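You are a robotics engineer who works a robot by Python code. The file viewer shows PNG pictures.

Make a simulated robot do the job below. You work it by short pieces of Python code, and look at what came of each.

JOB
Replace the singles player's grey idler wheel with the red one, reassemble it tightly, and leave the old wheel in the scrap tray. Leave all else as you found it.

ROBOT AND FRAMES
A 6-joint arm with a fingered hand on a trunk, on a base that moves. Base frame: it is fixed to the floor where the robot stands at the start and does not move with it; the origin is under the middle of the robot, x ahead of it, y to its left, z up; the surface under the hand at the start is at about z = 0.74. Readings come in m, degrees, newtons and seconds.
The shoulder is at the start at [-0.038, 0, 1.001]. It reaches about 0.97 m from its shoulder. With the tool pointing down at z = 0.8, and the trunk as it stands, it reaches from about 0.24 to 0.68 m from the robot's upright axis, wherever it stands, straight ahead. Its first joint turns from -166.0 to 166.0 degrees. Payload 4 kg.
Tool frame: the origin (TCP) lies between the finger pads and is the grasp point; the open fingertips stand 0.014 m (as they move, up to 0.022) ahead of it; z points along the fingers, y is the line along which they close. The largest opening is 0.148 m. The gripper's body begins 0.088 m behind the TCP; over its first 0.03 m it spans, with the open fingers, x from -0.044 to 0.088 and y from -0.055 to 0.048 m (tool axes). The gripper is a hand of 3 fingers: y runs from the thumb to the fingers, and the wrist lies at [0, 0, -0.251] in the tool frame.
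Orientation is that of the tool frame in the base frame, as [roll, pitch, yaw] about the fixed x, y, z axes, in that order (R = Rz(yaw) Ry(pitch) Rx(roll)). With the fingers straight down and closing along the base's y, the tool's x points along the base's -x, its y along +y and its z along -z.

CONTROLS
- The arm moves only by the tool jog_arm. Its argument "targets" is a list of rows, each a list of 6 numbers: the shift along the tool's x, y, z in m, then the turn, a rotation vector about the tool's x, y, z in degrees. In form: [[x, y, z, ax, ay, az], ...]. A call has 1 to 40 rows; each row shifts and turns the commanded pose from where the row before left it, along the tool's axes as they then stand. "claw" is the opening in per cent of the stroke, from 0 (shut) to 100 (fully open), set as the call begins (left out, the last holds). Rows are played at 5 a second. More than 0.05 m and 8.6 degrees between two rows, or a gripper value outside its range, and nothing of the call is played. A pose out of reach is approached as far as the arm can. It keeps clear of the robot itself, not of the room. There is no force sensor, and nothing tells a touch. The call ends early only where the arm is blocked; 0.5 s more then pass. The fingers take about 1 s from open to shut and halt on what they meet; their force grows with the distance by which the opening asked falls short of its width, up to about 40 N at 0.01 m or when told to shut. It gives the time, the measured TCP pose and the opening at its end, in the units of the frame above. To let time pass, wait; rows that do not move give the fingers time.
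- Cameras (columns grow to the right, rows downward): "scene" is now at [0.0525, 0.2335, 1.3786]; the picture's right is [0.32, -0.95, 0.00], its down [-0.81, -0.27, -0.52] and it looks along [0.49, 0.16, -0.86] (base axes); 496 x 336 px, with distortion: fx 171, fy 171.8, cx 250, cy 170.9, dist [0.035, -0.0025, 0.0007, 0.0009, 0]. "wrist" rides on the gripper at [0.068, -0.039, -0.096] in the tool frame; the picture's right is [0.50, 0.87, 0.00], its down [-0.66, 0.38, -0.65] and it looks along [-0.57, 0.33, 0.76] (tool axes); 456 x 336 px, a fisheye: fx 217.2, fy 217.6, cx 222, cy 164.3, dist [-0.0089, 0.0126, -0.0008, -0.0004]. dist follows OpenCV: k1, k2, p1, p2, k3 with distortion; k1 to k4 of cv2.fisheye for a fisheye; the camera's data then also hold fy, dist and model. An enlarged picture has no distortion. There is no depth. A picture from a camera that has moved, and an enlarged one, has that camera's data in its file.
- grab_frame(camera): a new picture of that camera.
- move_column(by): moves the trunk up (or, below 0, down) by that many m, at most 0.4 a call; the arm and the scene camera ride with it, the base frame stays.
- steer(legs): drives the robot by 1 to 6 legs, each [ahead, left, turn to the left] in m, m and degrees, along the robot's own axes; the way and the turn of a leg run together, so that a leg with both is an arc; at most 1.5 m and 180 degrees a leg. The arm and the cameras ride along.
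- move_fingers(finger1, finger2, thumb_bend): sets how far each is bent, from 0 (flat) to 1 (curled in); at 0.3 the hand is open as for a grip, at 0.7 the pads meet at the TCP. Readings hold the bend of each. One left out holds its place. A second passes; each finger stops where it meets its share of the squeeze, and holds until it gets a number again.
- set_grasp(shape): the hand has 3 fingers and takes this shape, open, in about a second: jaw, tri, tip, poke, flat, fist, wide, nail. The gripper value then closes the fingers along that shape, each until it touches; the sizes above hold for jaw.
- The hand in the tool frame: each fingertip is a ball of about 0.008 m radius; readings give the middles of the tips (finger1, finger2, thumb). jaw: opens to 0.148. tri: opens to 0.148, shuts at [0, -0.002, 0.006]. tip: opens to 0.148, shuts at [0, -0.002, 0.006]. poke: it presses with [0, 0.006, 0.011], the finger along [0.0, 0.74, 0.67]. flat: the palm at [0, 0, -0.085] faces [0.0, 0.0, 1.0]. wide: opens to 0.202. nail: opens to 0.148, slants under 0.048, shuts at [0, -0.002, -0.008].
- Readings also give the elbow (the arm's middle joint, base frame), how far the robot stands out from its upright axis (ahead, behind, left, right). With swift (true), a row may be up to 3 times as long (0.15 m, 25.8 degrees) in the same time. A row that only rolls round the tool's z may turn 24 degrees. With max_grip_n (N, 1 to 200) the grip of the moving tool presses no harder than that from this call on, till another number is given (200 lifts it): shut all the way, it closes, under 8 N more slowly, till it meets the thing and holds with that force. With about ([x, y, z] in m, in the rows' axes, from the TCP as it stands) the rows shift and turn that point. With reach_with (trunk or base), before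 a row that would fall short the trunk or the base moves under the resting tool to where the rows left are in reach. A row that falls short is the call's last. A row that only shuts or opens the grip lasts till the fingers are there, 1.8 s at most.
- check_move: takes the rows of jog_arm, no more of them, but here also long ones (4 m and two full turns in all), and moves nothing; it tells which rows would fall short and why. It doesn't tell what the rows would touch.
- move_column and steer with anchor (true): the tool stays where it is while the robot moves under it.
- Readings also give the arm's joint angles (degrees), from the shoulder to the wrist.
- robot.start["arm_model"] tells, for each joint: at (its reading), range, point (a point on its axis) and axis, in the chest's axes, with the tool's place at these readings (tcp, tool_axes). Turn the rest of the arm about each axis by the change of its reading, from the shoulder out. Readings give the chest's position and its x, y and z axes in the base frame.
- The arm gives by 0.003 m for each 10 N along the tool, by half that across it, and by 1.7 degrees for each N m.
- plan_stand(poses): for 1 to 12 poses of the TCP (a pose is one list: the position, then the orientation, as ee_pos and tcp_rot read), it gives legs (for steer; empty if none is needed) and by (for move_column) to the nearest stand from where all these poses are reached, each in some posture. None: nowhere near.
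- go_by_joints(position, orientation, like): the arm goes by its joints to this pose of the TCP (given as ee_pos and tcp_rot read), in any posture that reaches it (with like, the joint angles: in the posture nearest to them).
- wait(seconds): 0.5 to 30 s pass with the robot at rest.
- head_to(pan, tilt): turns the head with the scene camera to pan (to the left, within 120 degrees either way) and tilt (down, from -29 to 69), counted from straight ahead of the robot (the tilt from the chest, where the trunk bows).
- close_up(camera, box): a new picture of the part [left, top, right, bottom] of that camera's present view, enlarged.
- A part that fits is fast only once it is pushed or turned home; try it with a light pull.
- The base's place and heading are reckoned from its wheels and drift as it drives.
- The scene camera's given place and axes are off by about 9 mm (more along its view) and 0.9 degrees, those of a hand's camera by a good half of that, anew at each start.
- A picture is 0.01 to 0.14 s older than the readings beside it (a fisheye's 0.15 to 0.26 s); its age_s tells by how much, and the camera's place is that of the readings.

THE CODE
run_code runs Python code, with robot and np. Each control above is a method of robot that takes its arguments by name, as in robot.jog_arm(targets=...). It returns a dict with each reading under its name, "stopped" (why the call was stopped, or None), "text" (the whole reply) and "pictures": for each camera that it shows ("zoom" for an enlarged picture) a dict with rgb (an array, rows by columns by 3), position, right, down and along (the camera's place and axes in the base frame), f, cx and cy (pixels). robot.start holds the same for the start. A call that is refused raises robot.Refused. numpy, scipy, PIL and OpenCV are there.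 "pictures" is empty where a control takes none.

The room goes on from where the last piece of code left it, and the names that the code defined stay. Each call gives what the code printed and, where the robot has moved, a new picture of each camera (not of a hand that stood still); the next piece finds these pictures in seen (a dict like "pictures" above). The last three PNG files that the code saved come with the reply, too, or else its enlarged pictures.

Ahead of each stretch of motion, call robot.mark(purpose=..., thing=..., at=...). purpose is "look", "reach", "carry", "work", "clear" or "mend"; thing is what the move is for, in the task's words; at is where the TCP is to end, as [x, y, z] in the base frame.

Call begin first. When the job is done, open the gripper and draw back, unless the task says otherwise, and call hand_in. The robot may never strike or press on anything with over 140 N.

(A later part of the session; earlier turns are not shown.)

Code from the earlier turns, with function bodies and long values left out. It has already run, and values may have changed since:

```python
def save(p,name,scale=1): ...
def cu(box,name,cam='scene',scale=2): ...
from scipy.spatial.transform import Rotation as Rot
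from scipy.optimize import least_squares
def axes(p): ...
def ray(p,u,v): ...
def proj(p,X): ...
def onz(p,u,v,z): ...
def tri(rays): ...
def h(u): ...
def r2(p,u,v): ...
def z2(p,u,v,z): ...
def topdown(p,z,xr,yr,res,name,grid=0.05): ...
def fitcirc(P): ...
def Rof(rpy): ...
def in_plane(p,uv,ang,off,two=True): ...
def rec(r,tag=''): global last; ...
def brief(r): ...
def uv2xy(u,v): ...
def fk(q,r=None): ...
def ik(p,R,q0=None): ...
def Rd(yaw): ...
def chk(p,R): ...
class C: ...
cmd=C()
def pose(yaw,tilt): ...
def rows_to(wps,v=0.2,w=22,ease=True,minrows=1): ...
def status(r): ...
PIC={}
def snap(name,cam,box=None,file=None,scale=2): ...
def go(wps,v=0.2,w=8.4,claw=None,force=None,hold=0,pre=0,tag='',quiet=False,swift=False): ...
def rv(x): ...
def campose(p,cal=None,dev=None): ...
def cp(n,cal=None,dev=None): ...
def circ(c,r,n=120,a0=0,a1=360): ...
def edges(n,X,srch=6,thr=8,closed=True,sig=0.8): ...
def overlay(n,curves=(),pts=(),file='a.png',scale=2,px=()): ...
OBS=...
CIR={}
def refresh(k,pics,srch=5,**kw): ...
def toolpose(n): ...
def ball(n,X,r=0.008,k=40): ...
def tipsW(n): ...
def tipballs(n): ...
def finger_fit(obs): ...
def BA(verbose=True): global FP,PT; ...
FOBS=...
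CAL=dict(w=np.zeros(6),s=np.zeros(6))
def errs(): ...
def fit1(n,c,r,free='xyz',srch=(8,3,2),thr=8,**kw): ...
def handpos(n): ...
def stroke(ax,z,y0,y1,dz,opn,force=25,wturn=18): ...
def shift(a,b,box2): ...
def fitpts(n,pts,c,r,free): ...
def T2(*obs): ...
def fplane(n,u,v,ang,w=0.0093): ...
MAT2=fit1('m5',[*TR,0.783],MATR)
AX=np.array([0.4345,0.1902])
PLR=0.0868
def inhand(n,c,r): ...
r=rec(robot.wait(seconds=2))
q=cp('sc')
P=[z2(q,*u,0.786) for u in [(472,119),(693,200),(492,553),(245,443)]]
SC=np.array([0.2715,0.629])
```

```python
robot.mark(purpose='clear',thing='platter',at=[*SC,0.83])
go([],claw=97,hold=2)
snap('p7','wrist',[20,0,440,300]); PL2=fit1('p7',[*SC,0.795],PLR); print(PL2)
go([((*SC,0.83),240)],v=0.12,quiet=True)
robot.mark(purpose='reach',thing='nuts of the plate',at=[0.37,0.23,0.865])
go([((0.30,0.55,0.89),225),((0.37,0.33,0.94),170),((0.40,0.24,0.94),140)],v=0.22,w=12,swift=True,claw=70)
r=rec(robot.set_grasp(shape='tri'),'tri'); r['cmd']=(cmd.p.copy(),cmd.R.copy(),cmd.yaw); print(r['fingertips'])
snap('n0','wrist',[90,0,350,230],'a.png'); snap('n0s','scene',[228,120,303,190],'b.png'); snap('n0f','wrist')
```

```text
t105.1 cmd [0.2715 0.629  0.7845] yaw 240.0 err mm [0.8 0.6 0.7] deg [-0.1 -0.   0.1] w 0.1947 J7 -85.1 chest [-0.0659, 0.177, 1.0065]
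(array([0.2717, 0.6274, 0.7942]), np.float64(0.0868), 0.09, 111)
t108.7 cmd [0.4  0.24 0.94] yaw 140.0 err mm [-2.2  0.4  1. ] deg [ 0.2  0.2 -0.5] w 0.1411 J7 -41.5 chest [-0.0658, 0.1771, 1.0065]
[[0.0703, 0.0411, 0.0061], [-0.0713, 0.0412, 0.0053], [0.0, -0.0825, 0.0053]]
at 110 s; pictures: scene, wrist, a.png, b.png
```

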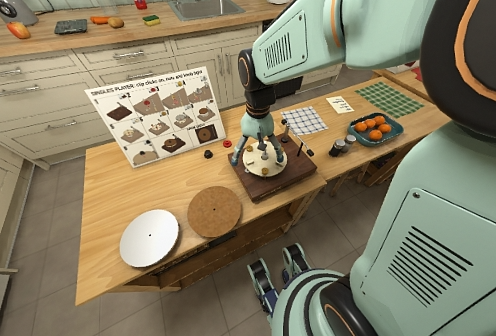

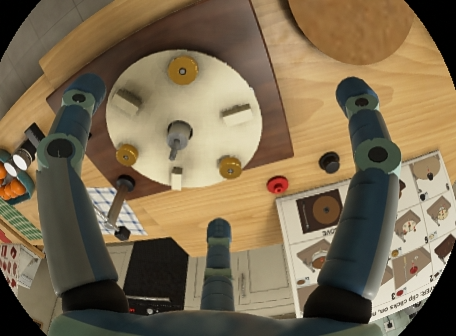

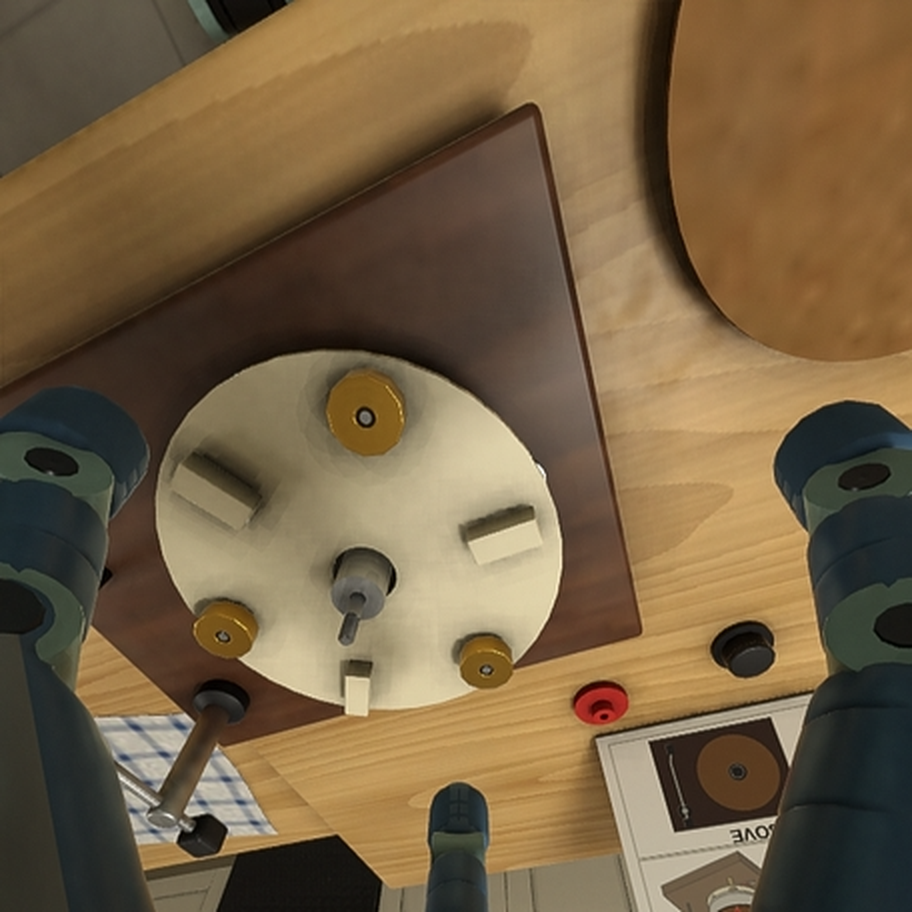

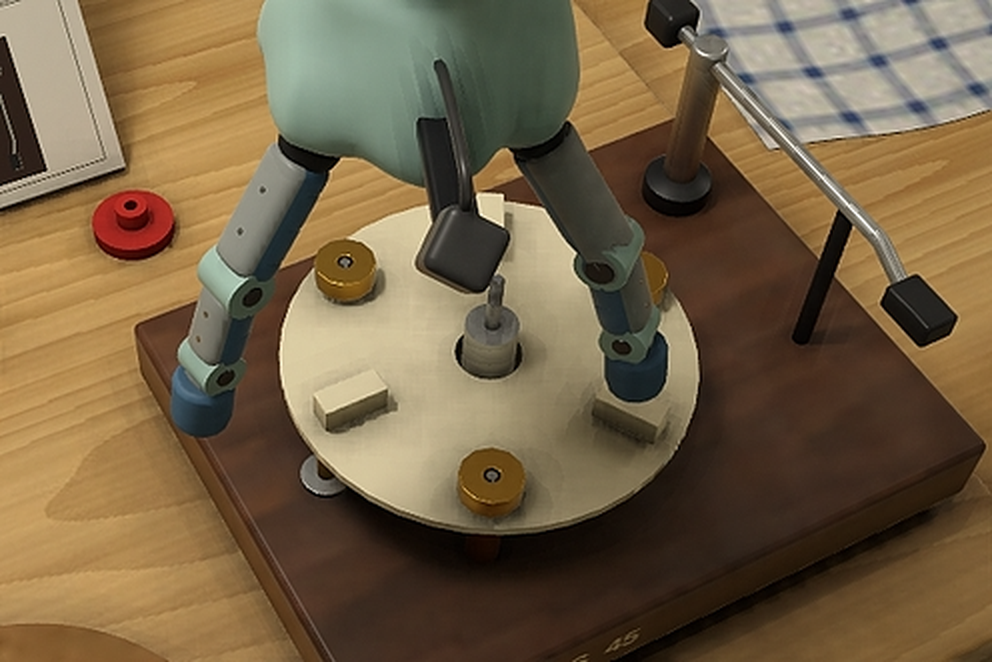

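```python
snap('n0a','wrist',[160,48,206,94],'a.png'); snap('n0b','wrist',[100,75,265,200],'b.png'); snap('n0t','scene',[240,133,292,180],'c.png')
```

```text
at 110 s; pictures: a.png, b.png, c.png
```

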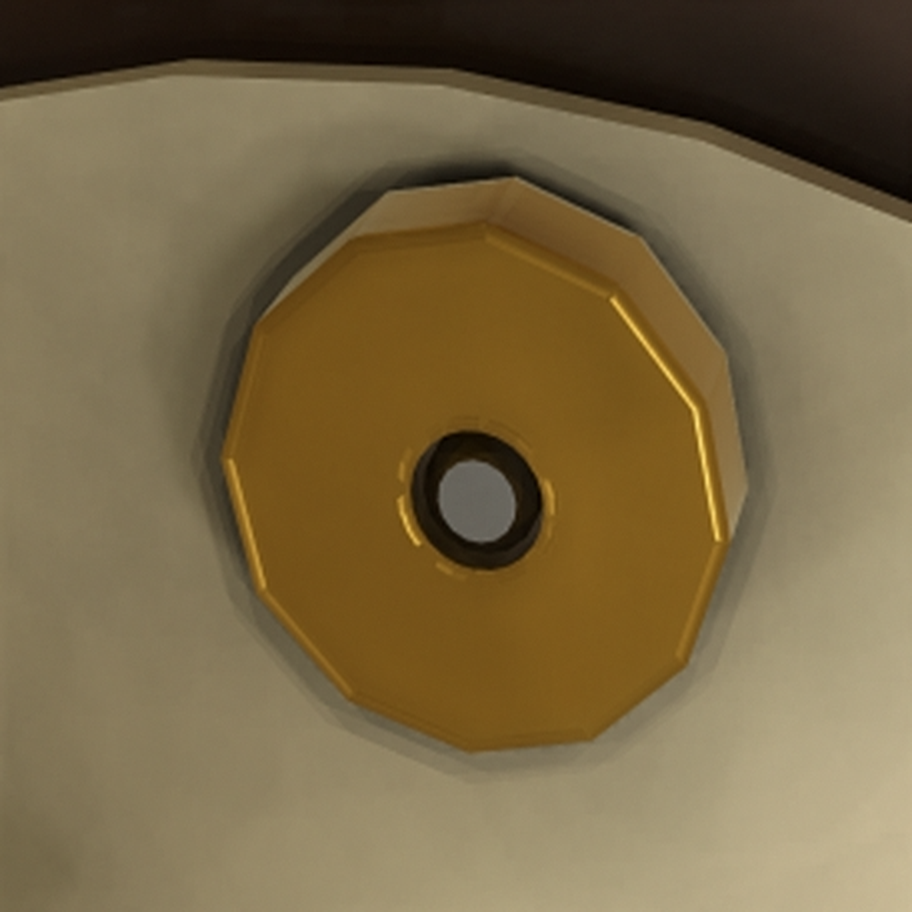

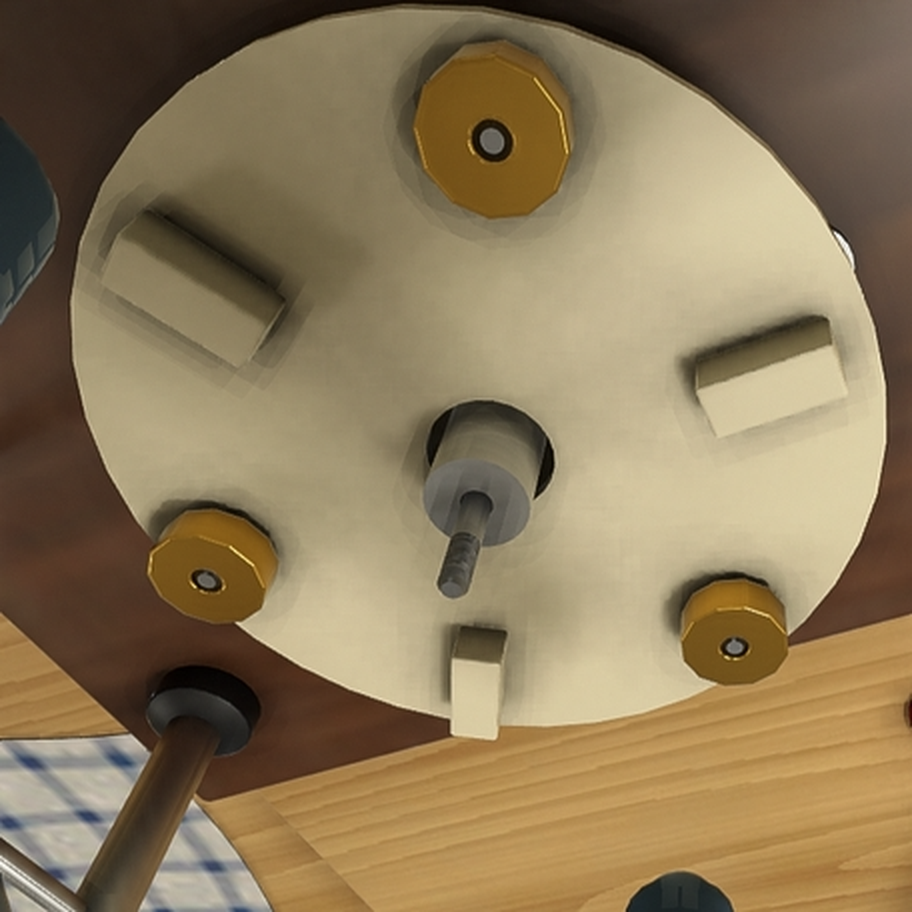

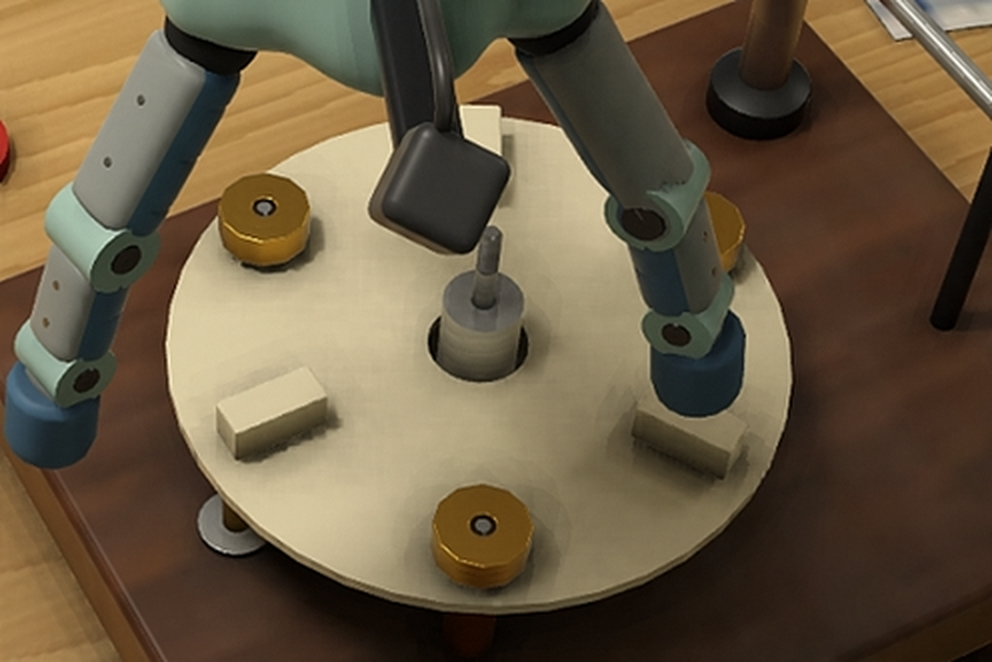

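```python
OBS['st1']=[('n0a',477,501),('n0b',492,141),('n0t',483,525)]
OBS['st2']=[('n0b',735,648),('n0t',265,208)]
OBS['spin']=[('n0b',453,586),('n0t',492,231),('sp3',479,661),('p1z',472,616),('m0s',482,384)]
OBS['lugA1']=[('n0b',847,394),('n0t',217,404)]
OBS['lugA2']=[('n0b',719,436),('n0t',307,366)]
OBS['red']+=[('n0',604,716),('n0s',131,206)]
BA(verbose=False)
for k in ('st1','st2','spin','lugA1','lugA2','red'): print(k,PT[k],[np.round(proj(cp(n),PT[k])[0]-[h(u),h(v)],1) for n,u,v in OBS[k]])
print(CAL['w']*1e3,CAL['s']*1e3,PIC['n0']['dev']*1e3,CIR['mat']['c'],CIR['mat']['r'])
S1_,S2_=PT['st1'],PT['st2']; S3_=z2(cp('n0b'),206,580,(S1_[2]+S2_[2])/2); print(S3_)
for S in (S1_,S2_,S3_): d=S[:2]-PT['spin'][:2]; print(np.linalg.norm(d),np.degrees(np.arctan2(d[1],d[0])))
top=[(487,230),(613,295),(699,410),(725,540),(688,662),(594,738),(470,749),(350,696),(262,591),(226,461),(257,330),(352,238)]
print('nut top',fitpts('n0a',top,S1_,0.013,'zr'))
c=fitpts('n0a',top,S1_,0.013,'zr')[0]
print('nut bottom',fitpts('n0a',[(388,189),(516,177),(641,238),(724,353),(747,490)],S1_-[0,0,.01],c[3]+0.0002,'z'))
print('nut bottom s',fitpts('n0t',[(483,589),(458,582),(510,581)],S1_-[0,0,.01],c[3],'z'),'top s',fitpts('n0t',[(432,525),(533,525),(483,484),(483,565)],S1_,c[3],'zr'))
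SP=PT['spin']
print('plate',fitpts('n0t',[(165,345),(792,360),(480,605),(300,563),(680,550),(560,128),(300,150)],[*SP[:2],0.846],0.088,'zr'))
print('plate w',fitpts('n0b',[(72,310),(887,420),(500,726),(300,678),(400,9),(700,100)],[*SP[:2],0.846],0.088,'zr'))
print('hub top',fitpts('n0b',[(423,495),(530,510),(476,460),(490,546)],[*SP[:2],0.866],0.011,'zr'),fitpts('n0t',[(441,300),(524,300),(483,332)],[*SP[:2],0.866],0.011,'zr'))
print('hole',fitpts('n0b',[(427,440),(485,400),(554,460),(540,493)],[*SP[:2],0.846],0.014,'zr'))
zl=PT['lugA1'][2]
for nm,pts in dict(A=[(847,394),(719,436),(696,386),(834,345)],B=[(102,277),(236,368),(277,316),(133,224)],C=[(451,658),(503,662),(498,740),(451,736)]).items():
    P=np.array([z2(cp('n0b'),*u,zl) for u in pts])[:,:2]-SP[:2]; m=P.mean(0); a=np.arctan2(m[1],m[0]); print(nm,np.degrees(a),(P@np.array([[np.cos(a),-np.sin(a)],[np.sin(a),np.cos(a)]])).round(4).tolist())
```

```text
st1 [0.3698 0.2109 0.8553] [array([ 0.1, -0.1]), array([0.3, 0.1]), array([ 1.6, -0.2])]
st2 [0.4886 0.2362 0.8584] [array([ 0.1, -1.1]), array([ 0.1, -1.4])]
spin [0.4341 0.1902 0.8928] [array([-0.2, -0.5]), array([-0., -0.]), array([0. , 0.2]), array([-0.1, -0.1]), array([0.6, 0. ])]
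lugA1 [0.4281 0.2672 0.8537] [array([-0.1, -0.1]), array([-0.2, -0.2])]
lugA2 [0.4333 0.2404 0.8542] [array([-0.1, -0.1]), array([-0.1, -0.1])]
red [0.6219 0.309  0.7777] [array([ 0.1, -0.2]), array([-0.3,  0.4]), array([-1. ,  0.3]), array([-0.2,  0.2]), array([ 0.4, -0.4]), array([0. , 0.1])]
[  0.1323   1.3141  -0.0023  -0.7347   3.649  -17.3184] [10.2465 -3.9323 -9.0791  0.0616  6.0579  1.4596] [-0.5702  0.3408 -0.5516  0.5896  0.9105 -0.0363] [0.4347 0.1905 0.8779] 0.0946988189441431
[0.451  0.1186 0.8568]
0.06754614291632827 162.0997189946389
0.07133310131266991 40.147710148317756
0.07351872495278963 -76.71405859017855
nut top (array([0.3698, 0.2109, 0.8555, 0.0131]), array([-0.  , -0.2 , -0.15,  0.  ,  0.19,  0.14, -0.02, -0.09, -0.15, -0.05,  0.04,  0.28]))
nut bottom (array([0.3698, 0.2109, 0.8449, 0.0133]), array([ 0.14,  0.02, -0.03, -0.07,  0.02]))
nut bottom s (array([0.3698, 0.2109, 0.8451, 0.0131]), array([ 0.24,  0.13, -0.48])) top s (array([0.3698, 0.2109, 0.8552, 0.0129]), array([ 1.11, -0.76, -0.02, -0.33]))
plate (array([0.4341, 0.1902, 0.8458, 0.0868]), array([ 0.32, -0.05, -0.54,  2.02, -1.87, -0.56,  0.68]))
plate w (array([0.4341, 0.1902, 0.8506, 0.0852]), array([-1.  ,  0.03, -1.6 ,  2.05,  0.51,  0.02]))
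hub top (array([0.4341, 0.1902, 0.8667, 0.0108]), array([ 0.02,  0.12, -0.08, -0.06])) (array([0.4341, 0.1902, 0.8645, 0.0112]), array([ 0.35, -0.26, -0.09]))
hole (array([0.4341, 0.1902, 0.8484, 0.0137]), array([ 0.08, -0.02,  0.  , -0.06]))
A 98.14091200978991 [[0.0772, -0.005], [0.0498, -0.0068], [0.0486, 0.0057], [0.077, 0.0062]]
B -135.6782649416228 [[0.0787, 0.0056], [0.0517, 0.0089], [0.0493, -0.0066], [0.077, -0.0079]]
C -19.114517661835855 [[0.0573, -0.0066], [0.0564, 0.0063], [0.0856, 0.0064], [0.0863, -0.0061]]
at 110 s; pictures: none, as the robot has not moved
```

```python
for z in (0.854,0.857):
    P=np.array([z2(cp('n0b'),*u,z) for u in [(492,141),(735,648),(206,580)]]); print('wrist',P[:,:2].round(4).tolist(),P.mean(0),[np.linalg.norm(P[i]-P[i-1]).round(4) for i in range(3)])
    P=np.array([z2(cp('n0t'),*u,z) for u in [(483,525),(265,208)]]); print('scene',P[:,:2].round(4).tolist(),np.linalg.norm(P[0]-P[1]))
for n in ('n0b','n0t','n0','n0s'):
    print(n,fit1(n,[*SP[:2],0.846],0.0868,'xyr',srch=(10,4,2)))
print('hole',fitpts('n0b',[(427,440),(485,400),(554,460),(540,493)],[*SP[:2],0.846],0.014,'xyr'))
print('hole s',fitpts('n0t',[(428,343),(480,381),(529,345),(440,366),(518,367)],[*SP[:2],0.846],0.014,'xyr'))
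print('hub top',fitpts('n0b',[(423,495),(530,510),(476,460),(490,546)],[*SP[:2],0.866],0.011,'xyr'),fitpts('n0t',[(441,300),(524,300),(483,332)],[*SP[:2],0.866],0.011,'xyr'))
p=PIC['n0b']; print(p['ee'][0]-p['cmd'][0],Rot.from_matrix(p['ee'][1]@p['cmd'][1].T).as_rotvec(degrees=True), p['position']-p['cmd'][0]-p['ee'][1]@np.array([0.068,-0.039,-0.096]))
overlay('n0b',[circ([*SP[:2],0.846],0.0868),circ([*SP[:2],0.866],0.011,30),circ([*SP[:2],0.846],0.014,30),np.array([[*SP[:2],z] for z in np.arange(0.846,0.893,0.002)])],file='a.png')
overlay('n0t',[circ([*SP[:2],0.846],0.0868),circ([*SP[:2],0.866],0.011,30),circ([*SP[:2],0.846],0.014,30),np.array([[*SP[:2],z] for z in np.arange(0.846,0.893,0.002)])],file='b.png')
```

```text
wrist [[0.3701, 0.2105], [0.4933, 0.2355], [0.4529, 0.1165]] [0.4388 0.1875 0.854 ] [np.float64(0.1253), np.float64(0.1257), np.float64(0.1257)]
scene [[0.3707, 0.2114], [0.4913, 0.2354]] 0.12301742974574516
wrist [[0.3693, 0.2112], [0.4905, 0.2359], [0.4508, 0.1187]] [0.4369 0.1886 0.857 ] [np.float64(0.1233), np.float64(0.1237), np.float64(0.1237)]
scene [[0.3688, 0.2123], [0.4887, 0.2361]] 0.12230705925623052
n0b (array([0.4355, 0.1893, 0.846 ]), np.float64(0.08647501091937544), 0.18, 101)
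n0t (array([0.4327, 0.1911, 0.846 ]), np.float64(0.0871017157878256), 0.59, 97)
n0 (array([0.4353, 0.1892, 0.846 ]), np.float64(0.0865042929047446), 0.14, 109)
n0s (array([0.4336, 0.1908, 0.846 ]), np.float64(0.0869035571182889), 0.44, 98)
hole (array([0.4354, 0.1893, 0.846 , 0.0139]), array([ 0.02, -0.03,  0.05, -0.04]))
hole s (array([0.4347, 0.19  , 0.846 , 0.0141]), array([-0.05,  0.01,  0.06,  0.06, -0.08]))
hub top (array([0.4345, 0.1899, 0.866 , 0.0108]), array([ 0.07,  0.09, -0.08, -0.07])) (array([0.4332, 0.1909, 0.866 , 0.0112]), array([ 0., -0., -0.]))
[-0.0021  0.0008  0.0012] [-0.0765  0.0644 -0.2   ] [-0.0031  0.0002  0.0027]
at 110 s; pictures: a.png, b.png
```

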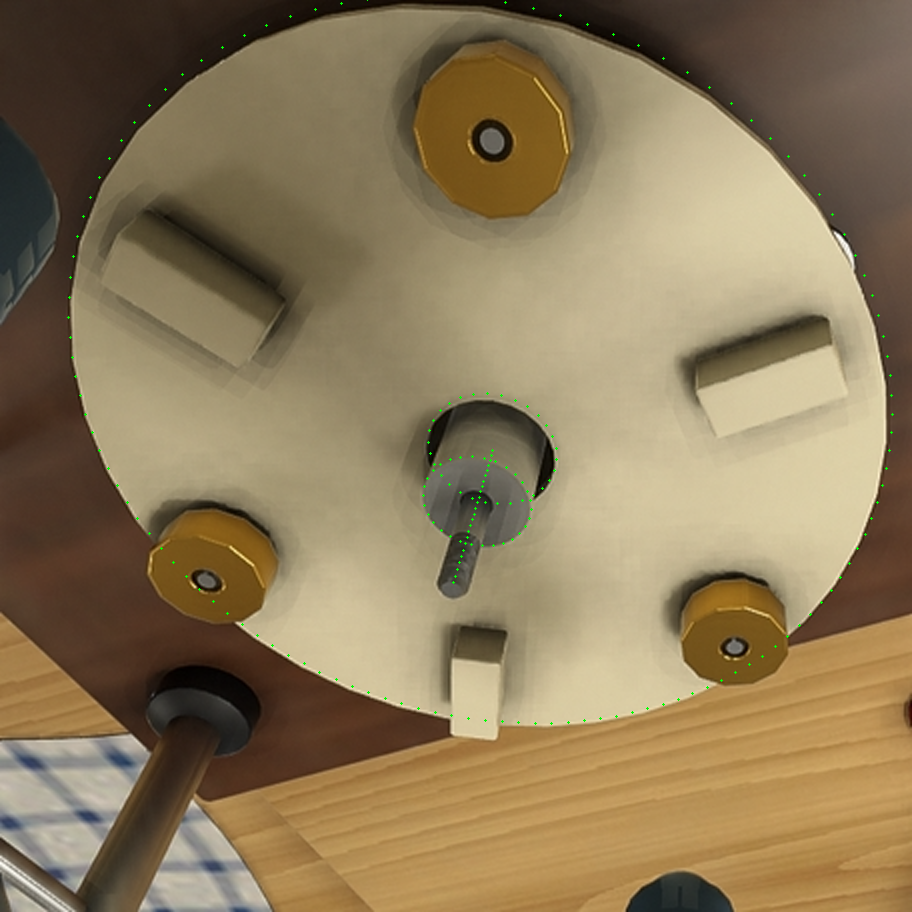

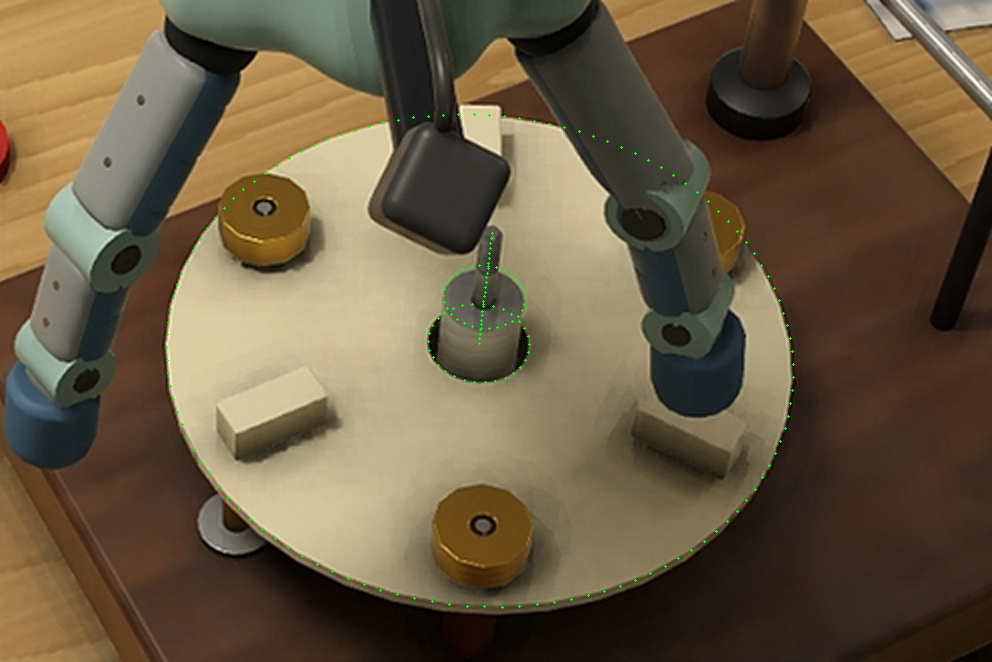

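```python
def settp(p):
    if p['cam']=='wrist':
        a=p['ee'][0]; b=np.array(p['position'])-p['ee'][1]@np.array([0.068,-0.039,-0.096]); p['tp']=(a+b)/2-[0,0,0.0014]
    else: p['tp']=p['ee'][0]-[0,0,0.001]
for p in PIC.values(): settp(p); p.pop('dev',None)
_snap=snap
def snap(*a,**k):
    p=_snap(*a,**k); settp(p); return p
import re
src=None
def BA(verbose=True):
    global PT,FP
    pn=list(OBS); cn=list(CIR); fn=list(FOBS); pics=sorted({o[0] for k in pn for o in OBS[k]}|{o[0] for k in cn for o in CIR[k]['obs']}|{o[0] for k in fn for o in FOBS[k]})
    key=lambda n:tuple(np.r_[PIC[n]['cmd'][0],PIC[n]['cmd'][1].ravel()].round(5))
    grp={}
    for n in pics:
        if PIC[n]['cam']=='wrist': grp.setdefault(key(n),[]).append(n)
    gk={k:i for i,k in enumerate(grp)}; grp=list(grp.values()); gi={n:i for i,g in enumerate(grp) for n in g}
    for n in PIC:
        if key(n) in gk: g=grp[gk[key(n)]][0]; PIC[n]['tp']=PIC[g]['tp']; PIC[n]['ee']=PIC[g]['ee']
    X0=[tri([r2(cp(n),u,v) for n,u,v in OBS[k]])[0] for k in pn]+[finger_fit(FOBS[k])[0] for k in fn]
    x0=np.r_[CAL['w'],CAL['s'],np.zeros(6*len(grp)),np.ravel(X0),np.ravel([np.r_[CIR[k]['c'],CIR[k]['r']] for k in cn])]
    camray=lambda n,uv:np.array([axes(PIC[n]).T@ray(PIC[n],*a)[1] for a in uv])
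    PR={k:[(n,camray(n,[(h(u),h(v))])[0]) for n,u,v in OBS[k]] for k in pn}; CR={k:[(n,camray(n,uv)) for n,uv in CIR[k]['obs'] if len(uv)] for k in cn}
    FR={k:[(n,camray(n,[(h(u),h(v))])[0],np.radians(a)) for n,u,v,a in FOBS[k]] for k in fn}
    def un(x):
        i=12+6*len(grp); j=i+3*len(pn); m=j+3*len(fn); return dict(w=x[:6],s=x[6:12]),x[12:i].reshape(-1,6),x[i:j].reshape(-1,3),x[j:m].reshape(-1,3),x[m:].reshape(-1,4)
    def f(x,rep=False):
        cal,dev,X,F,Cc=un(x); cam={n:campose(PIC[n],cal,dev[gi[n]] if n in gi else None) for n in pics}
        res=[cal['w']/np.r_[.004,.004,.0002,[.008]*3],cal['s']/np.r_[[.008]*3,[.013]*3],(dev/np.r_[[.0006]*3,[.0016]*3]).ravel()]
        for k,P in zip(pn,X):
            for n,d in PR[k]:
                o,R=cam[n]; c=R.T@(P-o); e=(c[:2]/c[2]-d[:2]/d[2])*PIC[n]['f']; res.append(e/0.7)
                if rep and np.abs(e).max()>0.8: print(k,n,e.round(1),end='; ')
        for k,P in zip(fn,F):
            res.append([(P[1]-0.0095)/0.001])
            for n,d,a in FR[k]:
                dv=dev[gk[key(n)]]; p=PIC[n]['tp']+dv[:3]; Rt=rv(dv[3:])@PIC[n]['ee'][1]; o,R=cam[n]
                e=np.array([np.cos(a),np.sin(a),0]); nn=np.array([-np.sin(a),np.cos(a),0])
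                if nn@(Rt.T@(o-p))<0: nn=-nn
                Pw=p+Rt@(P[0]*e+P[1]*nn+[0,0,P[2]]); c=R.T@(Pw-o); er=(c[:2]-d[:2]/d[2]*c[2]); res.append(er/0.001)
        for k,c in zip(cn,Cc):
            for n,D in CR[k]:
                o,R=cam[n]; Dw=D@R.T; t=(c[2]-o[2])/Dw[:,2]; P=o+Dw*t[:,None]; e=(np.linalg.norm(P[:,:2]-c[:2],axis=1)-c[3])/t*PIC[n]['f']
                res.append(e/np.sqrt(1+(e/0.7)**2)/0.3/np.sqrt(max(len(e)/12,1)))
                if rep: print('|',k,n,len(e),np.median(np.abs(e)).round(2),end='')
        res.append(EXTRA(dict(zip(pn,X)),dict(zip(cn,Cc))))
        return np.concatenate(res)
    s=least_squares(f,x0,x_scale=1e-3,loss='soft_l1',f_scale=2); cal,dev,X,F,Cc=un(s.x); CAL.update(cal)
    for n in PIC:
        if PIC[n]['cam']=='wrist' and key(n) in gk: PIC[n]['dev']=dev[gk[key(n)]]
    for k,c in zip(cn,Cc): CIR[k]['c']=c[:3];CIR[k]['r']=c[3]
    PT=dict(zip(pn,X)); FP=dict(zip(fn,F))
    if verbose:
        f(s.x,True); print(); print('cal w',cal['w'][:3]*1e3,np.degrees(cal['w'][3:]),'s',cal['s'][:3]*1e3,np.degrees(cal['s'][3:])); print('dev',[g[0] for g in grp],'\n',np.c_[dev[:,:3]*1e3,np.degrees(dev[:,3:])].round(2)); print(PT); print({k:(CIR[k]['c'],round(CIR[k]['r'],5)) for k in cn})
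def EXTRA(P,Cc):
    ax=P['spin'][:2]; r=[(Cc['mat'][:2]-ax)/0.0004,(P['knobtop'][:2]-ax)/0.0003,[(P['st1'][2]-P['st2'][2])/0.0002,(P['st1'][2]-P['st3'][2])/0.0002],((P['st1']+P['st2']+P['st3'])[:2]/3-ax)/0.0002]
    if 'platter' in Cc: r.append((Cc['platter'][:2]-ax)/0.0003)
    return np.concatenate(r)
OBS['st3']=[('n0b',206,580),('n0',223,636)]
_tri=tri
def tri(rays):
    if len(rays)==2 and np.linalg.norm(rays[0][0]-rays[1][0])<1e-3:
        o,d=rays[0]; return o+d*(0.857-o[2])/d[2],[0,0]
    return _tri(rays)
CIR['platter']=dict(c=np.r_[AX,0.874],r=0.0868,obs=[])
for s in (4,2):
    refresh('mat',['w4','w5','w6','w6m','s4','w7','m0'],s); refresh('platter',['p1'],s); BA(verbose=(s==2))
SP=PT['spin']
for k in ('st1','st2','st3'): d=PT[k][:2]-SP[:2]; print(np.linalg.norm(d),np.degrees(np.arctan2(d[1],d[0])))
print('nut top',fitpts('n0a',top,PT['st1'],0.013,'zr'))
c=fitpts('n0a',top,PT['st1'],0.013,'zr')[0]
print('nut bottom',fitpts('n0a',[(388,189),(516,177),(641,238),(724,353),(747,490)],PT['st1']-[0,0,.01],c[3]+0.0002,'z'))
print('plate w',fit1('n0b',[*SP[:2],0.846],0.0868,'zr',srch=(6,3,2)))
print('hub top',fitpts('n0b',[(423,495),(530,510),(476,460),(490,546)],[*SP[:2],0.866],0.011,'zr'),fitpts('n0t',[(441,300),(524,300),(483,332)],[*SP[:2],0.866],0.011,'zr'))
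print('hole',fitpts('n0b',[(427,440),(485,400),(554,460),(540,493)],[*SP[:2],0.846],0.014,'zr'),fitpts('n0t',[(428,343),(480,381),(529,345),(440,366),(518,367)],[*SP[:2],0.846],0.014,'zr'))
```

```text
pillar w4 [ 0.9 -1.1]; pillar w5 [2.2 1.1]; pillar s4 [2.  0.1]; st2 n0t [-0.6 -0.8]; spin n0b [-0.1  1.1]; | mat w4 118 0.1| mat w5 69 0.09| mat w6 85 0.07| mat w6m 104 0.08| mat s4 119 0.1| mat w7 80 0.07| mat m0 106 0.15| platter p1 120 0.06
cal w [ 0.5539  1.028  -0.0038] [-0.1711  0.407  -1.1366] s [ 7.886  -5.191  -8.3713] [ 0.0424  0.1968 -0.0637]
dev ['k7w', 'm0', 'n0', 'p1', 'w4', 'w5', 'w6', 'w7'] 
 [[ 0.32 -0.1   0.54 -0.02 -0.02  0.02]
 [ 0.18 -0.   -0.76  0.06 -0.01  0.  ]
 [-0.19  0.39 -0.27 -0.    0.04 -0.01]
 [-0.2   0.58  0.31  0.02  0.04 -0.  ]
 [ 0.54 -0.08 -0.02  0.02 -0.   -0.06]
 [-1.53 -0.32  0.37 -0.08  0.11  0.08]
 [ 1.11 -0.37  0.39 -0.03 -0.07 -0.  ]
 [-0.56 -0.02 -0.61 -0.01 -0.   -0.  ]]
{'pillar': array([0.5272, 0.0597, 0.899 ]), 'knobtop': array([0.434 , 0.1902, 0.8974]), 'red': array([0.6218, 0.3103, 0.7775]), 'sheet': array([0.6623, 0.3067, 0.7639]), 'sk': array([0.6676, 0.4034, 0.8058]), 'st1': array([0.3669, 0.2125, 0.8594]), 'st2': array([0.4868, 0.2373, 0.8594]), 'spin': array([0.4339, 0.1904, 0.8923]), 'lugA1': array([0.4241, 0.2681, 0.8577]), 'lugA2': array([0.4286, 0.2418, 0.8595]), 'st3': array([0.4481, 0.121 , 0.8594])}
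{'mat': (array([0.4343, 0.1903, 0.8777]), np.float64(0.09493)), 'platter': (array([0.4342, 0.1902, 0.8732]), np.float64(0.08767))}
0.07065138234612678 161.71707452613285
0.07063008689367829 41.61464106550551
0.07079872945546087 -78.44096470381469
nut top (array([0.3669, 0.2125, 0.8596, 0.0129]), array([-0.  , -0.19, -0.15,  0.01,  0.19,  0.15, -0.01, -0.09, -0.15, -0.06,  0.02,  0.27]))
nut bottom (array([0.3669, 0.2125, 0.8495, 0.0131]), array([ 0.1 ,  0.01, -0.02, -0.06,  0.02]))
plate w (array([0.4339, 0.1904, 0.8467]), np.float64(0.08671895168833951), 0.18, 100)
hub top (array([0.4339, 0.1904, 0.8649, 0.0109]), array([ 0.2 , -0.05, -0.05, -0.1 ])) (array([0.4339, 0.1904, 0.8642, 0.0113]), array([ 0.03, -0.02, -0.01]))
hole (array([0.4339, 0.1904, 0.8463, 0.0139]), array([ 0.26,  0.01, -0.13, -0.13])) (array([0.4339, 0.1904, 0.8463, 0.0141]), array([-0.21,  0.06,  0.16, -0.03,  0.03]))
at 110 s; pictures: none, as the robot has not moved
```

```python
ST=[PT[k][:2].copy() for k in ('st1','st2','st3')]; AX=SP[:2].copy(); PZ=0.8466; PLATER=0.0867
def yaw_for(xy,j7,z=0.862):
    q,_=ik(np.r_[xy,z],Rd(90),[0,15,0,105,0,50,0]); return 90+(q[6]-j7)
print([round(yaw_for(s,165),1) for s in ST],yaw_for(AX,160.2,0.9))
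Y0=[yaw_for(s,165) for s in ST]
robot.mark(purpose='reach',thing='near nut',at=[*ST[0],0.861])
go([((0.372,0.217,0.915),Y0[0]+40),((*ST[0],0.885),Y0[0])],v=0.1,w=16,swift=True,claw=26,hold=1)
print(last['fingertips'])
snap('a0','wrist',[80,20,360,260],'a.png'); snap('a0z','wrist',[185,85,255,155],'b.png'); snap('a0s','scene',[240,135,295,185],'c.png')
print(fit1('a0',[*AX,PZ],PLATER))
```

```text
[np.float64(-70.8), np.float64(-68.7), np.float64(-85.0)] -70.07051401966521
t112.8 cmd [0.3669 0.2125 0.885 ] yaw -70.8 err mm [ 0.5 -0.4 -0.4] deg [-0.1 -0.1 -0.4] w 0.0382 J7 165.3 chest [-0.0659, 0.1771, 1.0065]
[[0.0227, 0.0133, 0.0061], [-0.0233, 0.0132, 0.0064], [0.0, -0.0269, 0.0066]]
(array([0.435 , 0.187 , 0.8462]), np.float64(0.0867), 0.1, 42)
at 113 s; pictures: scene, wrist, a.png, b.png, c.png
```

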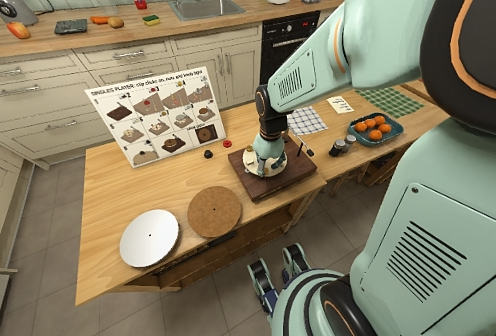

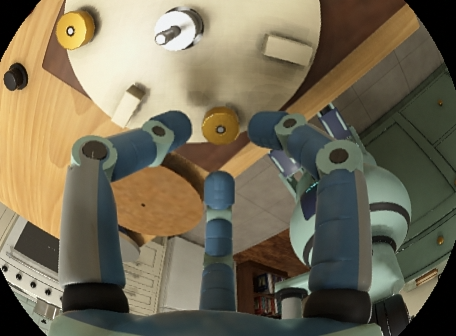

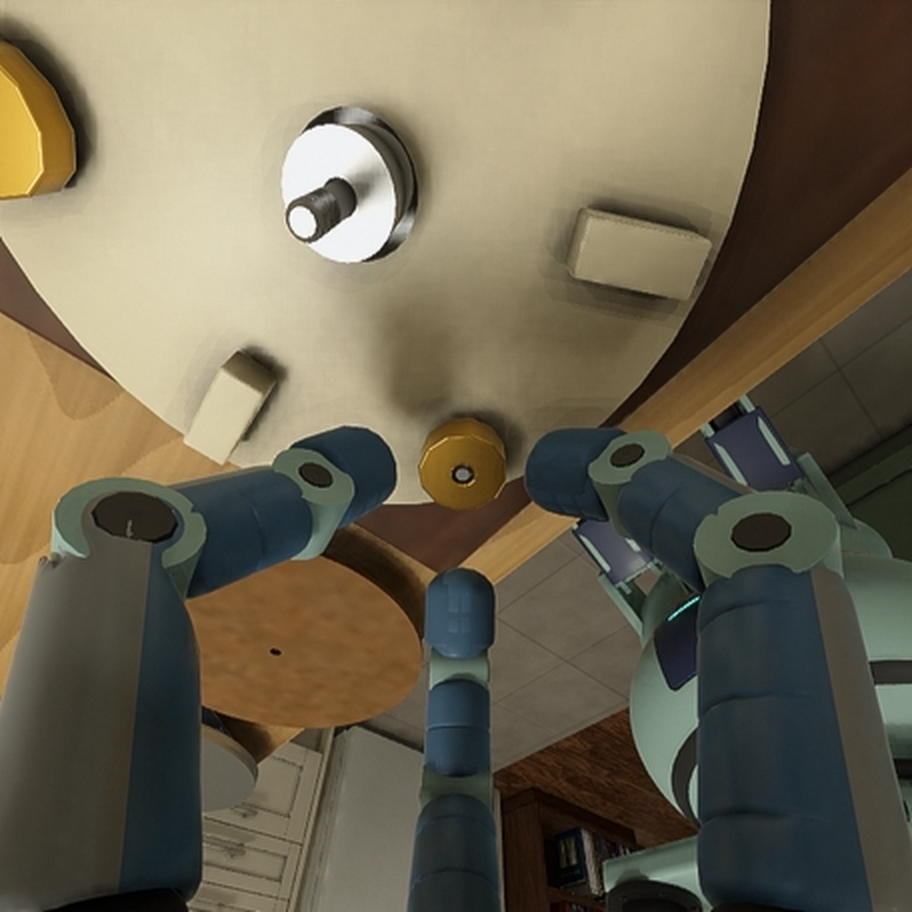

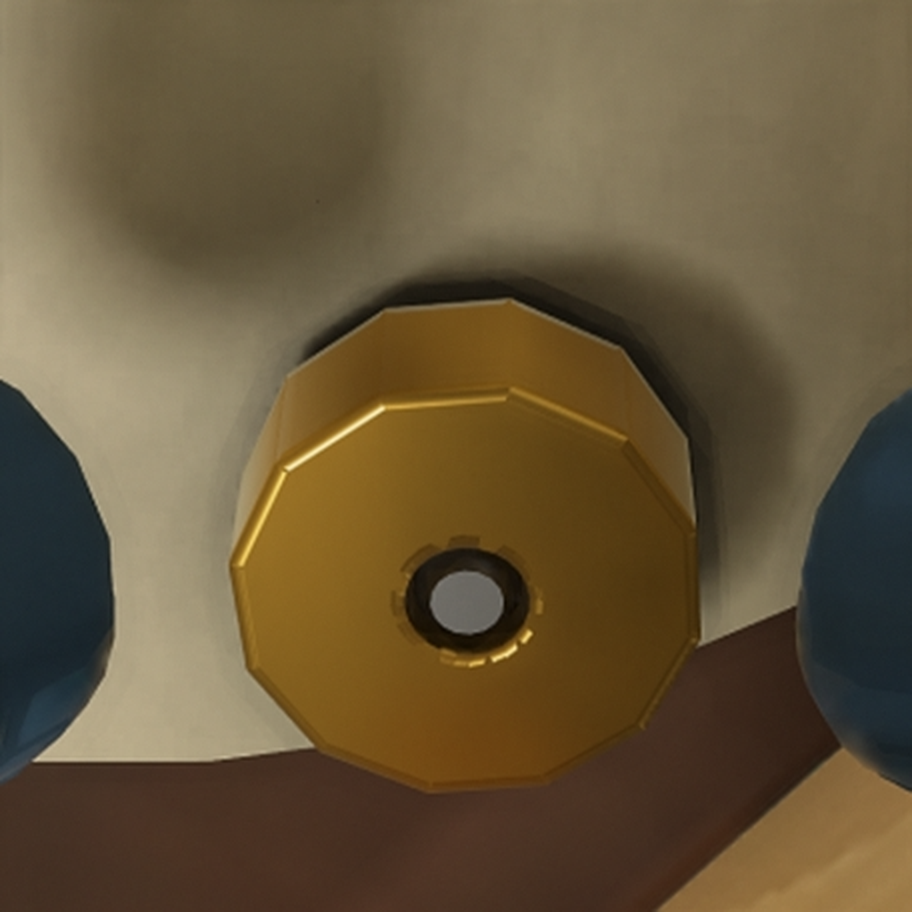

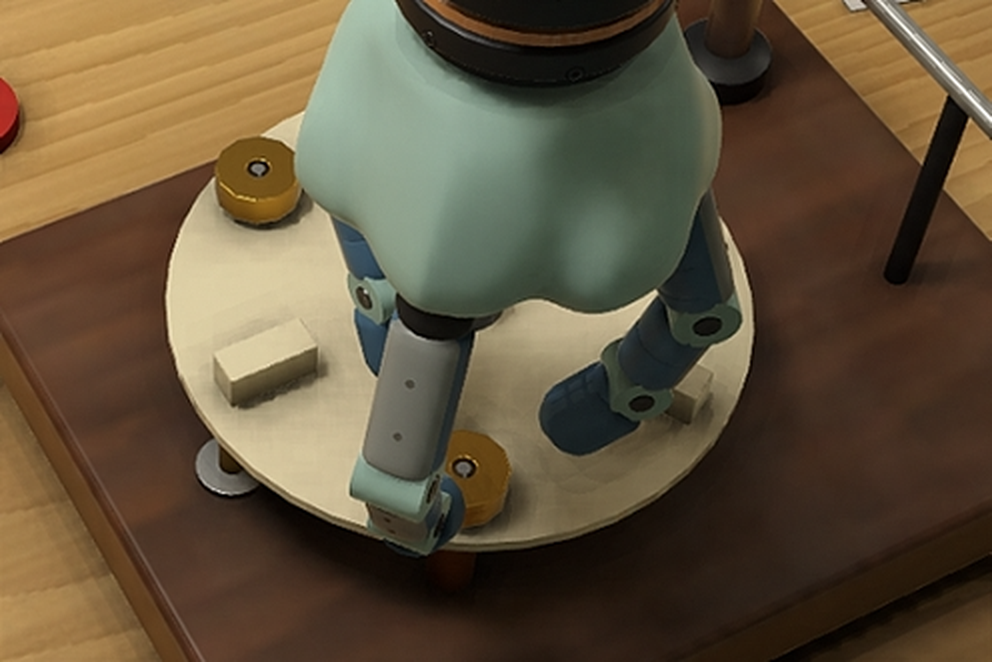

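```python
def rel(n,X):
    p,R=toolpose(n); return ((np.array(X)[:3]-p)*1e3).round(1)
X=z2(cp('a0z'),467,602,0.8594); print(X,rel('a0z',X))
X=z2(cp('a0'),303,221,0.8923); print('spindle',X)
top=[(384,405),(510,393),(627,441),(697,534),(699,641),(645,728),(546,783),(428,792),(320,752),(247,668),(232,569),(283,469)]
c,e=fitpts('a0z',top,[*ST[0],0.859],0.013,'xyz'); print(c,e,rel('a0z',c))
print('bottom',fitpts('a0z',[(288,378),(386,310),(509,299),(621,348),(687,439)],c[:3]-[0,0,.01],0.013,'z'))
print(T2(('a0z',467,602),('a0s',464,468)),T2(('a0z',467,602),('n0a',477,501)))
OBS['st1']+=[('a0z',467,602),('a0s',464,468)]; OBS['spin']+=[('a0',303,221)]; OBS['lugA1']+=[('a0',183,443)]; OBS['st2']+=[('a0s',258,169)]
BA()
```

```text
[0.3683 0.2115 0.8594] [  0.3  -0.8 -24.5]
spindle [0.4345 0.1874 0.8923]
[0.3675 0.2121 0.858  0.013 ] [-0.16 -0.02  0.08  0.15  0.03 -0.06 -0.17 -0.07  0.11  0.14  0.09 -0.14] [ -0.6  -0.2 -25.9]
bottom (array([0.3675, 0.2121, 0.8471, 0.013 ]), array([ 0.05,  0.01, -0.02, -0.03,  0.05]))
(array([0.3675, 0.2123, 0.8575]), array([0.04, 0.04])) (array([0.3674, 0.2122, 0.8576]), array([0.12, 0.12]))
pillar w4 [ 1.  -1.1]; pillar w5 [2.1 1.1]; pillar s4 [1.8 0.1]; st1 a0s [ 0.2 -0.9]; st2 n0b [-0.5 -0.9]; spin n0b [-0.5  0.8]; spin a0 [-4.3  0.9]; | mat w4 118 0.1| mat w5 69 0.09| mat w6 85 0.07| mat w6m 104 0.07| mat s4 119 0.12| mat w7 80 0.07| mat m0 106 0.21| platter p1 120 0.06
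cal w [ 0.128   0.902  -0.0045] [-0.1541  0.506  -1.2036] s [ 8.8987 -6.0493 -8.3054] [-0.0092  0.1492 -0.0492]
dev ['a0', 'k7w', 'm0', 'n0', 'p1', 'w4', 'w5', 'w6', 'w7'] 
 [[-1.    0.89  0.29 -0.06 -0.    0.13]
 [ 0.25 -0.26  0.52 -0.02 -0.02  0.01]
 [ 0.25 -0.29 -0.84  0.08 -0.02  0.  ]
 [-0.06  0.5  -0.22  0.    0.02 -0.09]
 [-0.13  0.34  0.19  0.02  0.04 -0.  ]
 [ 0.81 -0.07 -0.1   0.02 -0.02 -0.08]
 [-1.25 -0.26  0.28 -0.08  0.11  0.08]
 [ 1.46 -0.42  0.37 -0.02 -0.06  0.  ]
 [-0.32 -0.22 -0.59 -0.01 -0.01  0.  ]]
{'pillar': array([0.5275, 0.06  , 0.8991]), 'knobtop': array([0.4342, 0.1902, 0.8977]), 'red': array([0.6218, 0.3103, 0.7778]), 'sheet': array([0.6622, 0.3069, 0.7642]), 'sk': array([0.6671, 0.4033, 0.8063]), 'st1': array([0.3672, 0.2126, 0.8597]), 'st2': array([0.4868, 0.2372, 0.8597]), 'spin': array([0.4342, 0.1902, 0.8923]), 'lugA1': array([0.4249, 0.2682, 0.8573]), 'lugA2': array([0.4285, 0.2419, 0.8604]), 'st3': array([0.4485, 0.1211, 0.8597])}
{'mat': (array([0.4345, 0.1902, 0.8779]), np.float64(0.09477)), 'platter': (array([0.4344, 0.1901, 0.8732]), np.float64(0.08759))}
at 113 s; pictures: none, as the robot has not moved
```

```python
import types
def set_priors(pos,tilt,yaw):
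    global DEVS; DEVS=np.r_[[pos]*3,np.radians([tilt,tilt,yaw])]
set_priors(0.0006,0.12,0.5)
def BA(verbose=True):
    global PT,FP
    pn=list(OBS); cn=list(CIR); fn=list(FOBS); pics=sorted({o[0] for k in pn for o in OBS[k]}|{o[0] for k in cn for o in CIR[k]['obs']}|{o[0] for k in fn for o in FOBS[k]})
    key=lambda n:tuple(np.r_[PIC[n]['cmd'][0],PIC[n]['cmd'][1].ravel()].round(5))
    grp={}
    for n in pics:
        if PIC[n]['cam']=='wrist': grp.setdefault(key(n),[]).append(n)
    gk={k:i for i,k in enumerate(grp)}; grp=list(grp.values()); gi={n:i for i,g in enumerate(grp) for n in g}
    for n in PIC:
        if key(n) in gk: g=grp[gk[key(n)]][0]; PIC[n]['tp']=PIC[g]['tp']; PIC[n]['ee']=PIC[g]['ee']
    X0=[tri([r2(cp(n),u,v) for n,u,v in OBS[k]])[0] for k in pn]+[finger_fit(FOBS[k])[0] for k in fn]
    x0=np.r_[CAL['w'],CAL['s'],np.zeros(6*len(grp)),np.ravel(X0),np.ravel([np.r_[CIR[k]['c'],CIR[k]['r']] for k in cn])]
    camray=lambda n,uv:np.array([axes(PIC[n]).T@ray(PIC[n],*a)[1] for a in uv])
    PR={k:[(n,camray(n,[(h(u),h(v))])[0]) for n,u,v in OBS[k]] for k in pn}; CR={k:[(n,camray(n,uv)) for n,uv in CIR[k]['obs'] if len(uv)] for k in cn}
    FR={k:[(n,camray(n,[(h(u),h(v))])[0],np.radians(a)) for n,u,v,a in FOBS[k]] for k in fn}
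    def un(x):
        i=12+6*len(grp); j=i+3*len(pn); m=j+3*len(fn); return dict(w=x[:6],s=x[6:12]),x[12:i].reshape(-1,6),x[i:j].reshape(-1,3),x[j:m].reshape(-1,3),x[m:].reshape(-1,4)
    def f(x,rep=False):
        cal,dev,X,F,Cc=un(x); cam={n:campose(PIC[n],cal,dev[gi[n]] if n in gi else None) for n in pics}
        res=[cal['w']/np.r_[.004,.004,.0002,[.008]*3],cal['s']/np.r_[[.008]*3,[.013]*3],(dev/DEVS).ravel()]
        for k,P in zip(pn,X):
            for n,d in PR[k]:
                o,R=cam[n]; c=R.T@(P-o); e=(c[:2]/c[2]-d[:2]/d[2])*PIC[n]['f']; res.append(e/0.7)
                if rep and np.abs(e).max()>0.8: print(k,n,e.round(1),end='; ')
        for k,P in zip(fn,F):
            res.append([(P[1]-0.0095)/0.001])
            for n,d,a in FR[k]:
                dv=dev[gk[key(n)]]; p=PIC[n]['tp']+dv[:3]; Rt=rv(dv[3:])@PIC[n]['ee'][1]; o,R=cam[n]
                e=np.array([np.cos(a),np.sin(a),0]); nn=np.array([-np.sin(a),np.cos(a),0])
                if nn@(Rt.T@(o-p))<0: nn=-nn
                Pw=p+Rt@(P[0]*e+P[1]*nn+[0,0,P[2]]); c=R.T@(Pw-o); er=(c[:2]-d[:2]/d[2]*c[2]); res.append(er/0.001)
        for k,c in zip(cn,Cc):
            for n,D in CR[k]:
                o,R=cam[n]; Dw=D@R.T; t=(c[2]-o[2])/Dw[:,2]; P=o+Dw*t[:,None]; e=(np.linalg.norm(P[:,:2]-c[:2],axis=1)-c[3])/t*PIC[n]['f']
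                res.append(e/np.sqrt(1+(e/0.7)**2)/0.3/np.sqrt(max(len(e)/12,1)))
                if rep: print('|',k,n,len(e),np.median(np.abs(e)).round(2),end='')
        res.append(EXTRA(dict(zip(pn,X)),dict(zip(cn,Cc))))
        return np.concatenate(res)
    s=least_squares(f,x0,x_scale=1e-3,loss='soft_l1',f_scale=2); cal,dev,X,F,Cc=un(s.x); CAL.update(cal)
    for n in PIC:
        if PIC[n]['cam']=='wrist' and key(n) in gk: PIC[n]['dev']=dev[gk[key(n)]]
    for k,c in zip(cn,Cc): CIR[k]['c']=c[:3];CIR[k]['r']=c[3]
    PT=dict(zip(pn,X)); FP=dict(zip(fn,F))
    if verbose:
        f(s.x,True); print(); print('cal w',cal['w'][:3]*1e3,np.degrees(cal['w'][3:]),'s',cal['s'][:3]*1e3,np.degrees(cal['s'][3:])); print('dev',[g[0] for g in grp],'\n',np.c_[dev[:,:3]*1e3,np.degrees(dev[:,3:])].round(2)); print(PT); print({k:(CIR[k]['c'],round(CIR[k]['r'],5)) for k in cn})
BA()
```

```text
pillar s4 [0.9 0. ]; st2 n0b [-0.2 -0.9]; spin n0b [-0.3  1.3]; | mat w4 118 0.08| mat w5 69 0.08| mat w6 85 0.06| mat w6m 104 0.07| mat s4 119 0.12| mat w7 80 0.07| mat m0 106 0.16| platter p1 120 0.06
cal w [ 0.0318  0.9706 -0.0045] [-0.1293  0.5606 -1.2891] s [ 8.3003 -7.3696 -8.8907] [ 0.0276  0.0375 -0.1326]
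dev ['a0', 'k7w', 'm0', 'n0', 'p1', 'w4', 'w5', 'w6', 'w7'] 
 [[-0.8   0.6   0.19 -0.03  0.01  1.4 ]
 [ 0.31 -0.27  0.44 -0.03 -0.03  0.19]
 [ 0.28 -0.25 -0.82  0.12 -0.03  0.01]
 [-0.17  0.34 -0.21  0.01  0.08 -0.25]
 [-0.08  0.39  0.24  0.04  0.06 -0.  ]
 [ 0.41  0.1   0.01  0.    0.   -0.47]
 [-0.72 -0.41  0.26 -0.12  0.13  1.16]
 [ 1.25 -0.3   0.36 -0.03 -0.09  0.07]
 [-0.36 -0.1  -0.58 -0.01 -0.01  0.  ]]
{'pillar': array([0.5307, 0.0596, 0.8965]), 'knobtop': array([0.4341, 0.1902, 0.8978]), 'red': array([0.6233, 0.3104, 0.7763]), 'sheet': array([0.6641, 0.307 , 0.7624]), 'sk': array([0.6692, 0.4041, 0.8044]), 'st1': array([0.3672, 0.2124, 0.8593]), 'st2': array([0.4869, 0.2372, 0.8593]), 'spin': array([0.4341, 0.1903, 0.8924]), 'lugA1': array([0.4239, 0.2681, 0.8587]), 'lugA2': array([0.4284, 0.2418, 0.8603]), 'st3': array([0.4483, 0.1209, 0.8593])}
{'mat': (array([0.4344, 0.1903, 0.878 ]), np.float64(0.09471)), 'platter': (array([0.4343, 0.1902, 0.8733]), np.float64(0.08746))}
at 113 s; pictures: none, as the robot has not moved
```

```python
ST=[PT[k][:2].copy() for k in ('st1','st2','st3')]; SP=PT['spin']; AX=SP[:2].copy()
go([((*ST[0],0.8612),Y0[0])],v=0.05)
go([],claw=0,force=20,hold=1); print(last['fingertips'])
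snap('a1z','wrist',[175,105,265,195],'a.png'); snap('a1','wrist',[80,20,360,260]); snap('a1s','scene',[250,155,282,182])
robot.mark(purpose='work',thing='near nut: unscrew',at=[*ST[0],0.865])
go([((*ST[0],0.8615),Y0[0]+48)],w=8); print(last['fingertips'])
snap('a2z','wrist',[175,105,265,195],'b.png'); snap('a2s','scene',[240,135,295,185],'c.png')
```

```text
t113.6 cmd [0.3672 0.2124 0.8612] yaw -70.8 err mm [ 1.6 -0.5 -0.1] deg [ 0.2 -0.2 -0.2] w 0.0382 J7 165.2 chest [-0.0658, 0.1771, 1.0065]
t115.1 cmd [0.3672 0.2124 0.8612] yaw -70.8 err mm [ 0.4 -0.5 -0.8] deg [ 0.2 -0.3 -0.2] w 0.0213 J7 165.1 chest [-0.0657, 0.1772, 1.0065]
[[0.0149, 0.0087, 0.0049], [-0.0153, 0.0079, 0.0047], [0.0002, -0.0169, 0.0047]]
t116.7 cmd [0.3672 0.2124 0.8615] yaw -22.8 err mm [-0.1  0.9 -0.4] deg [-0.1  0.  -0.3] w 0.0213 J7 117.6 chest [-0.0658, 0.1774, 1.0065]
[[0.0159, 0.0076, 0.005], [-0.0153, 0.0079, 0.0047], [0.0002, -0.0169, 0.0047]]
at 117 s; pictures: scene, wrist, a.png, b.png, c.png
```

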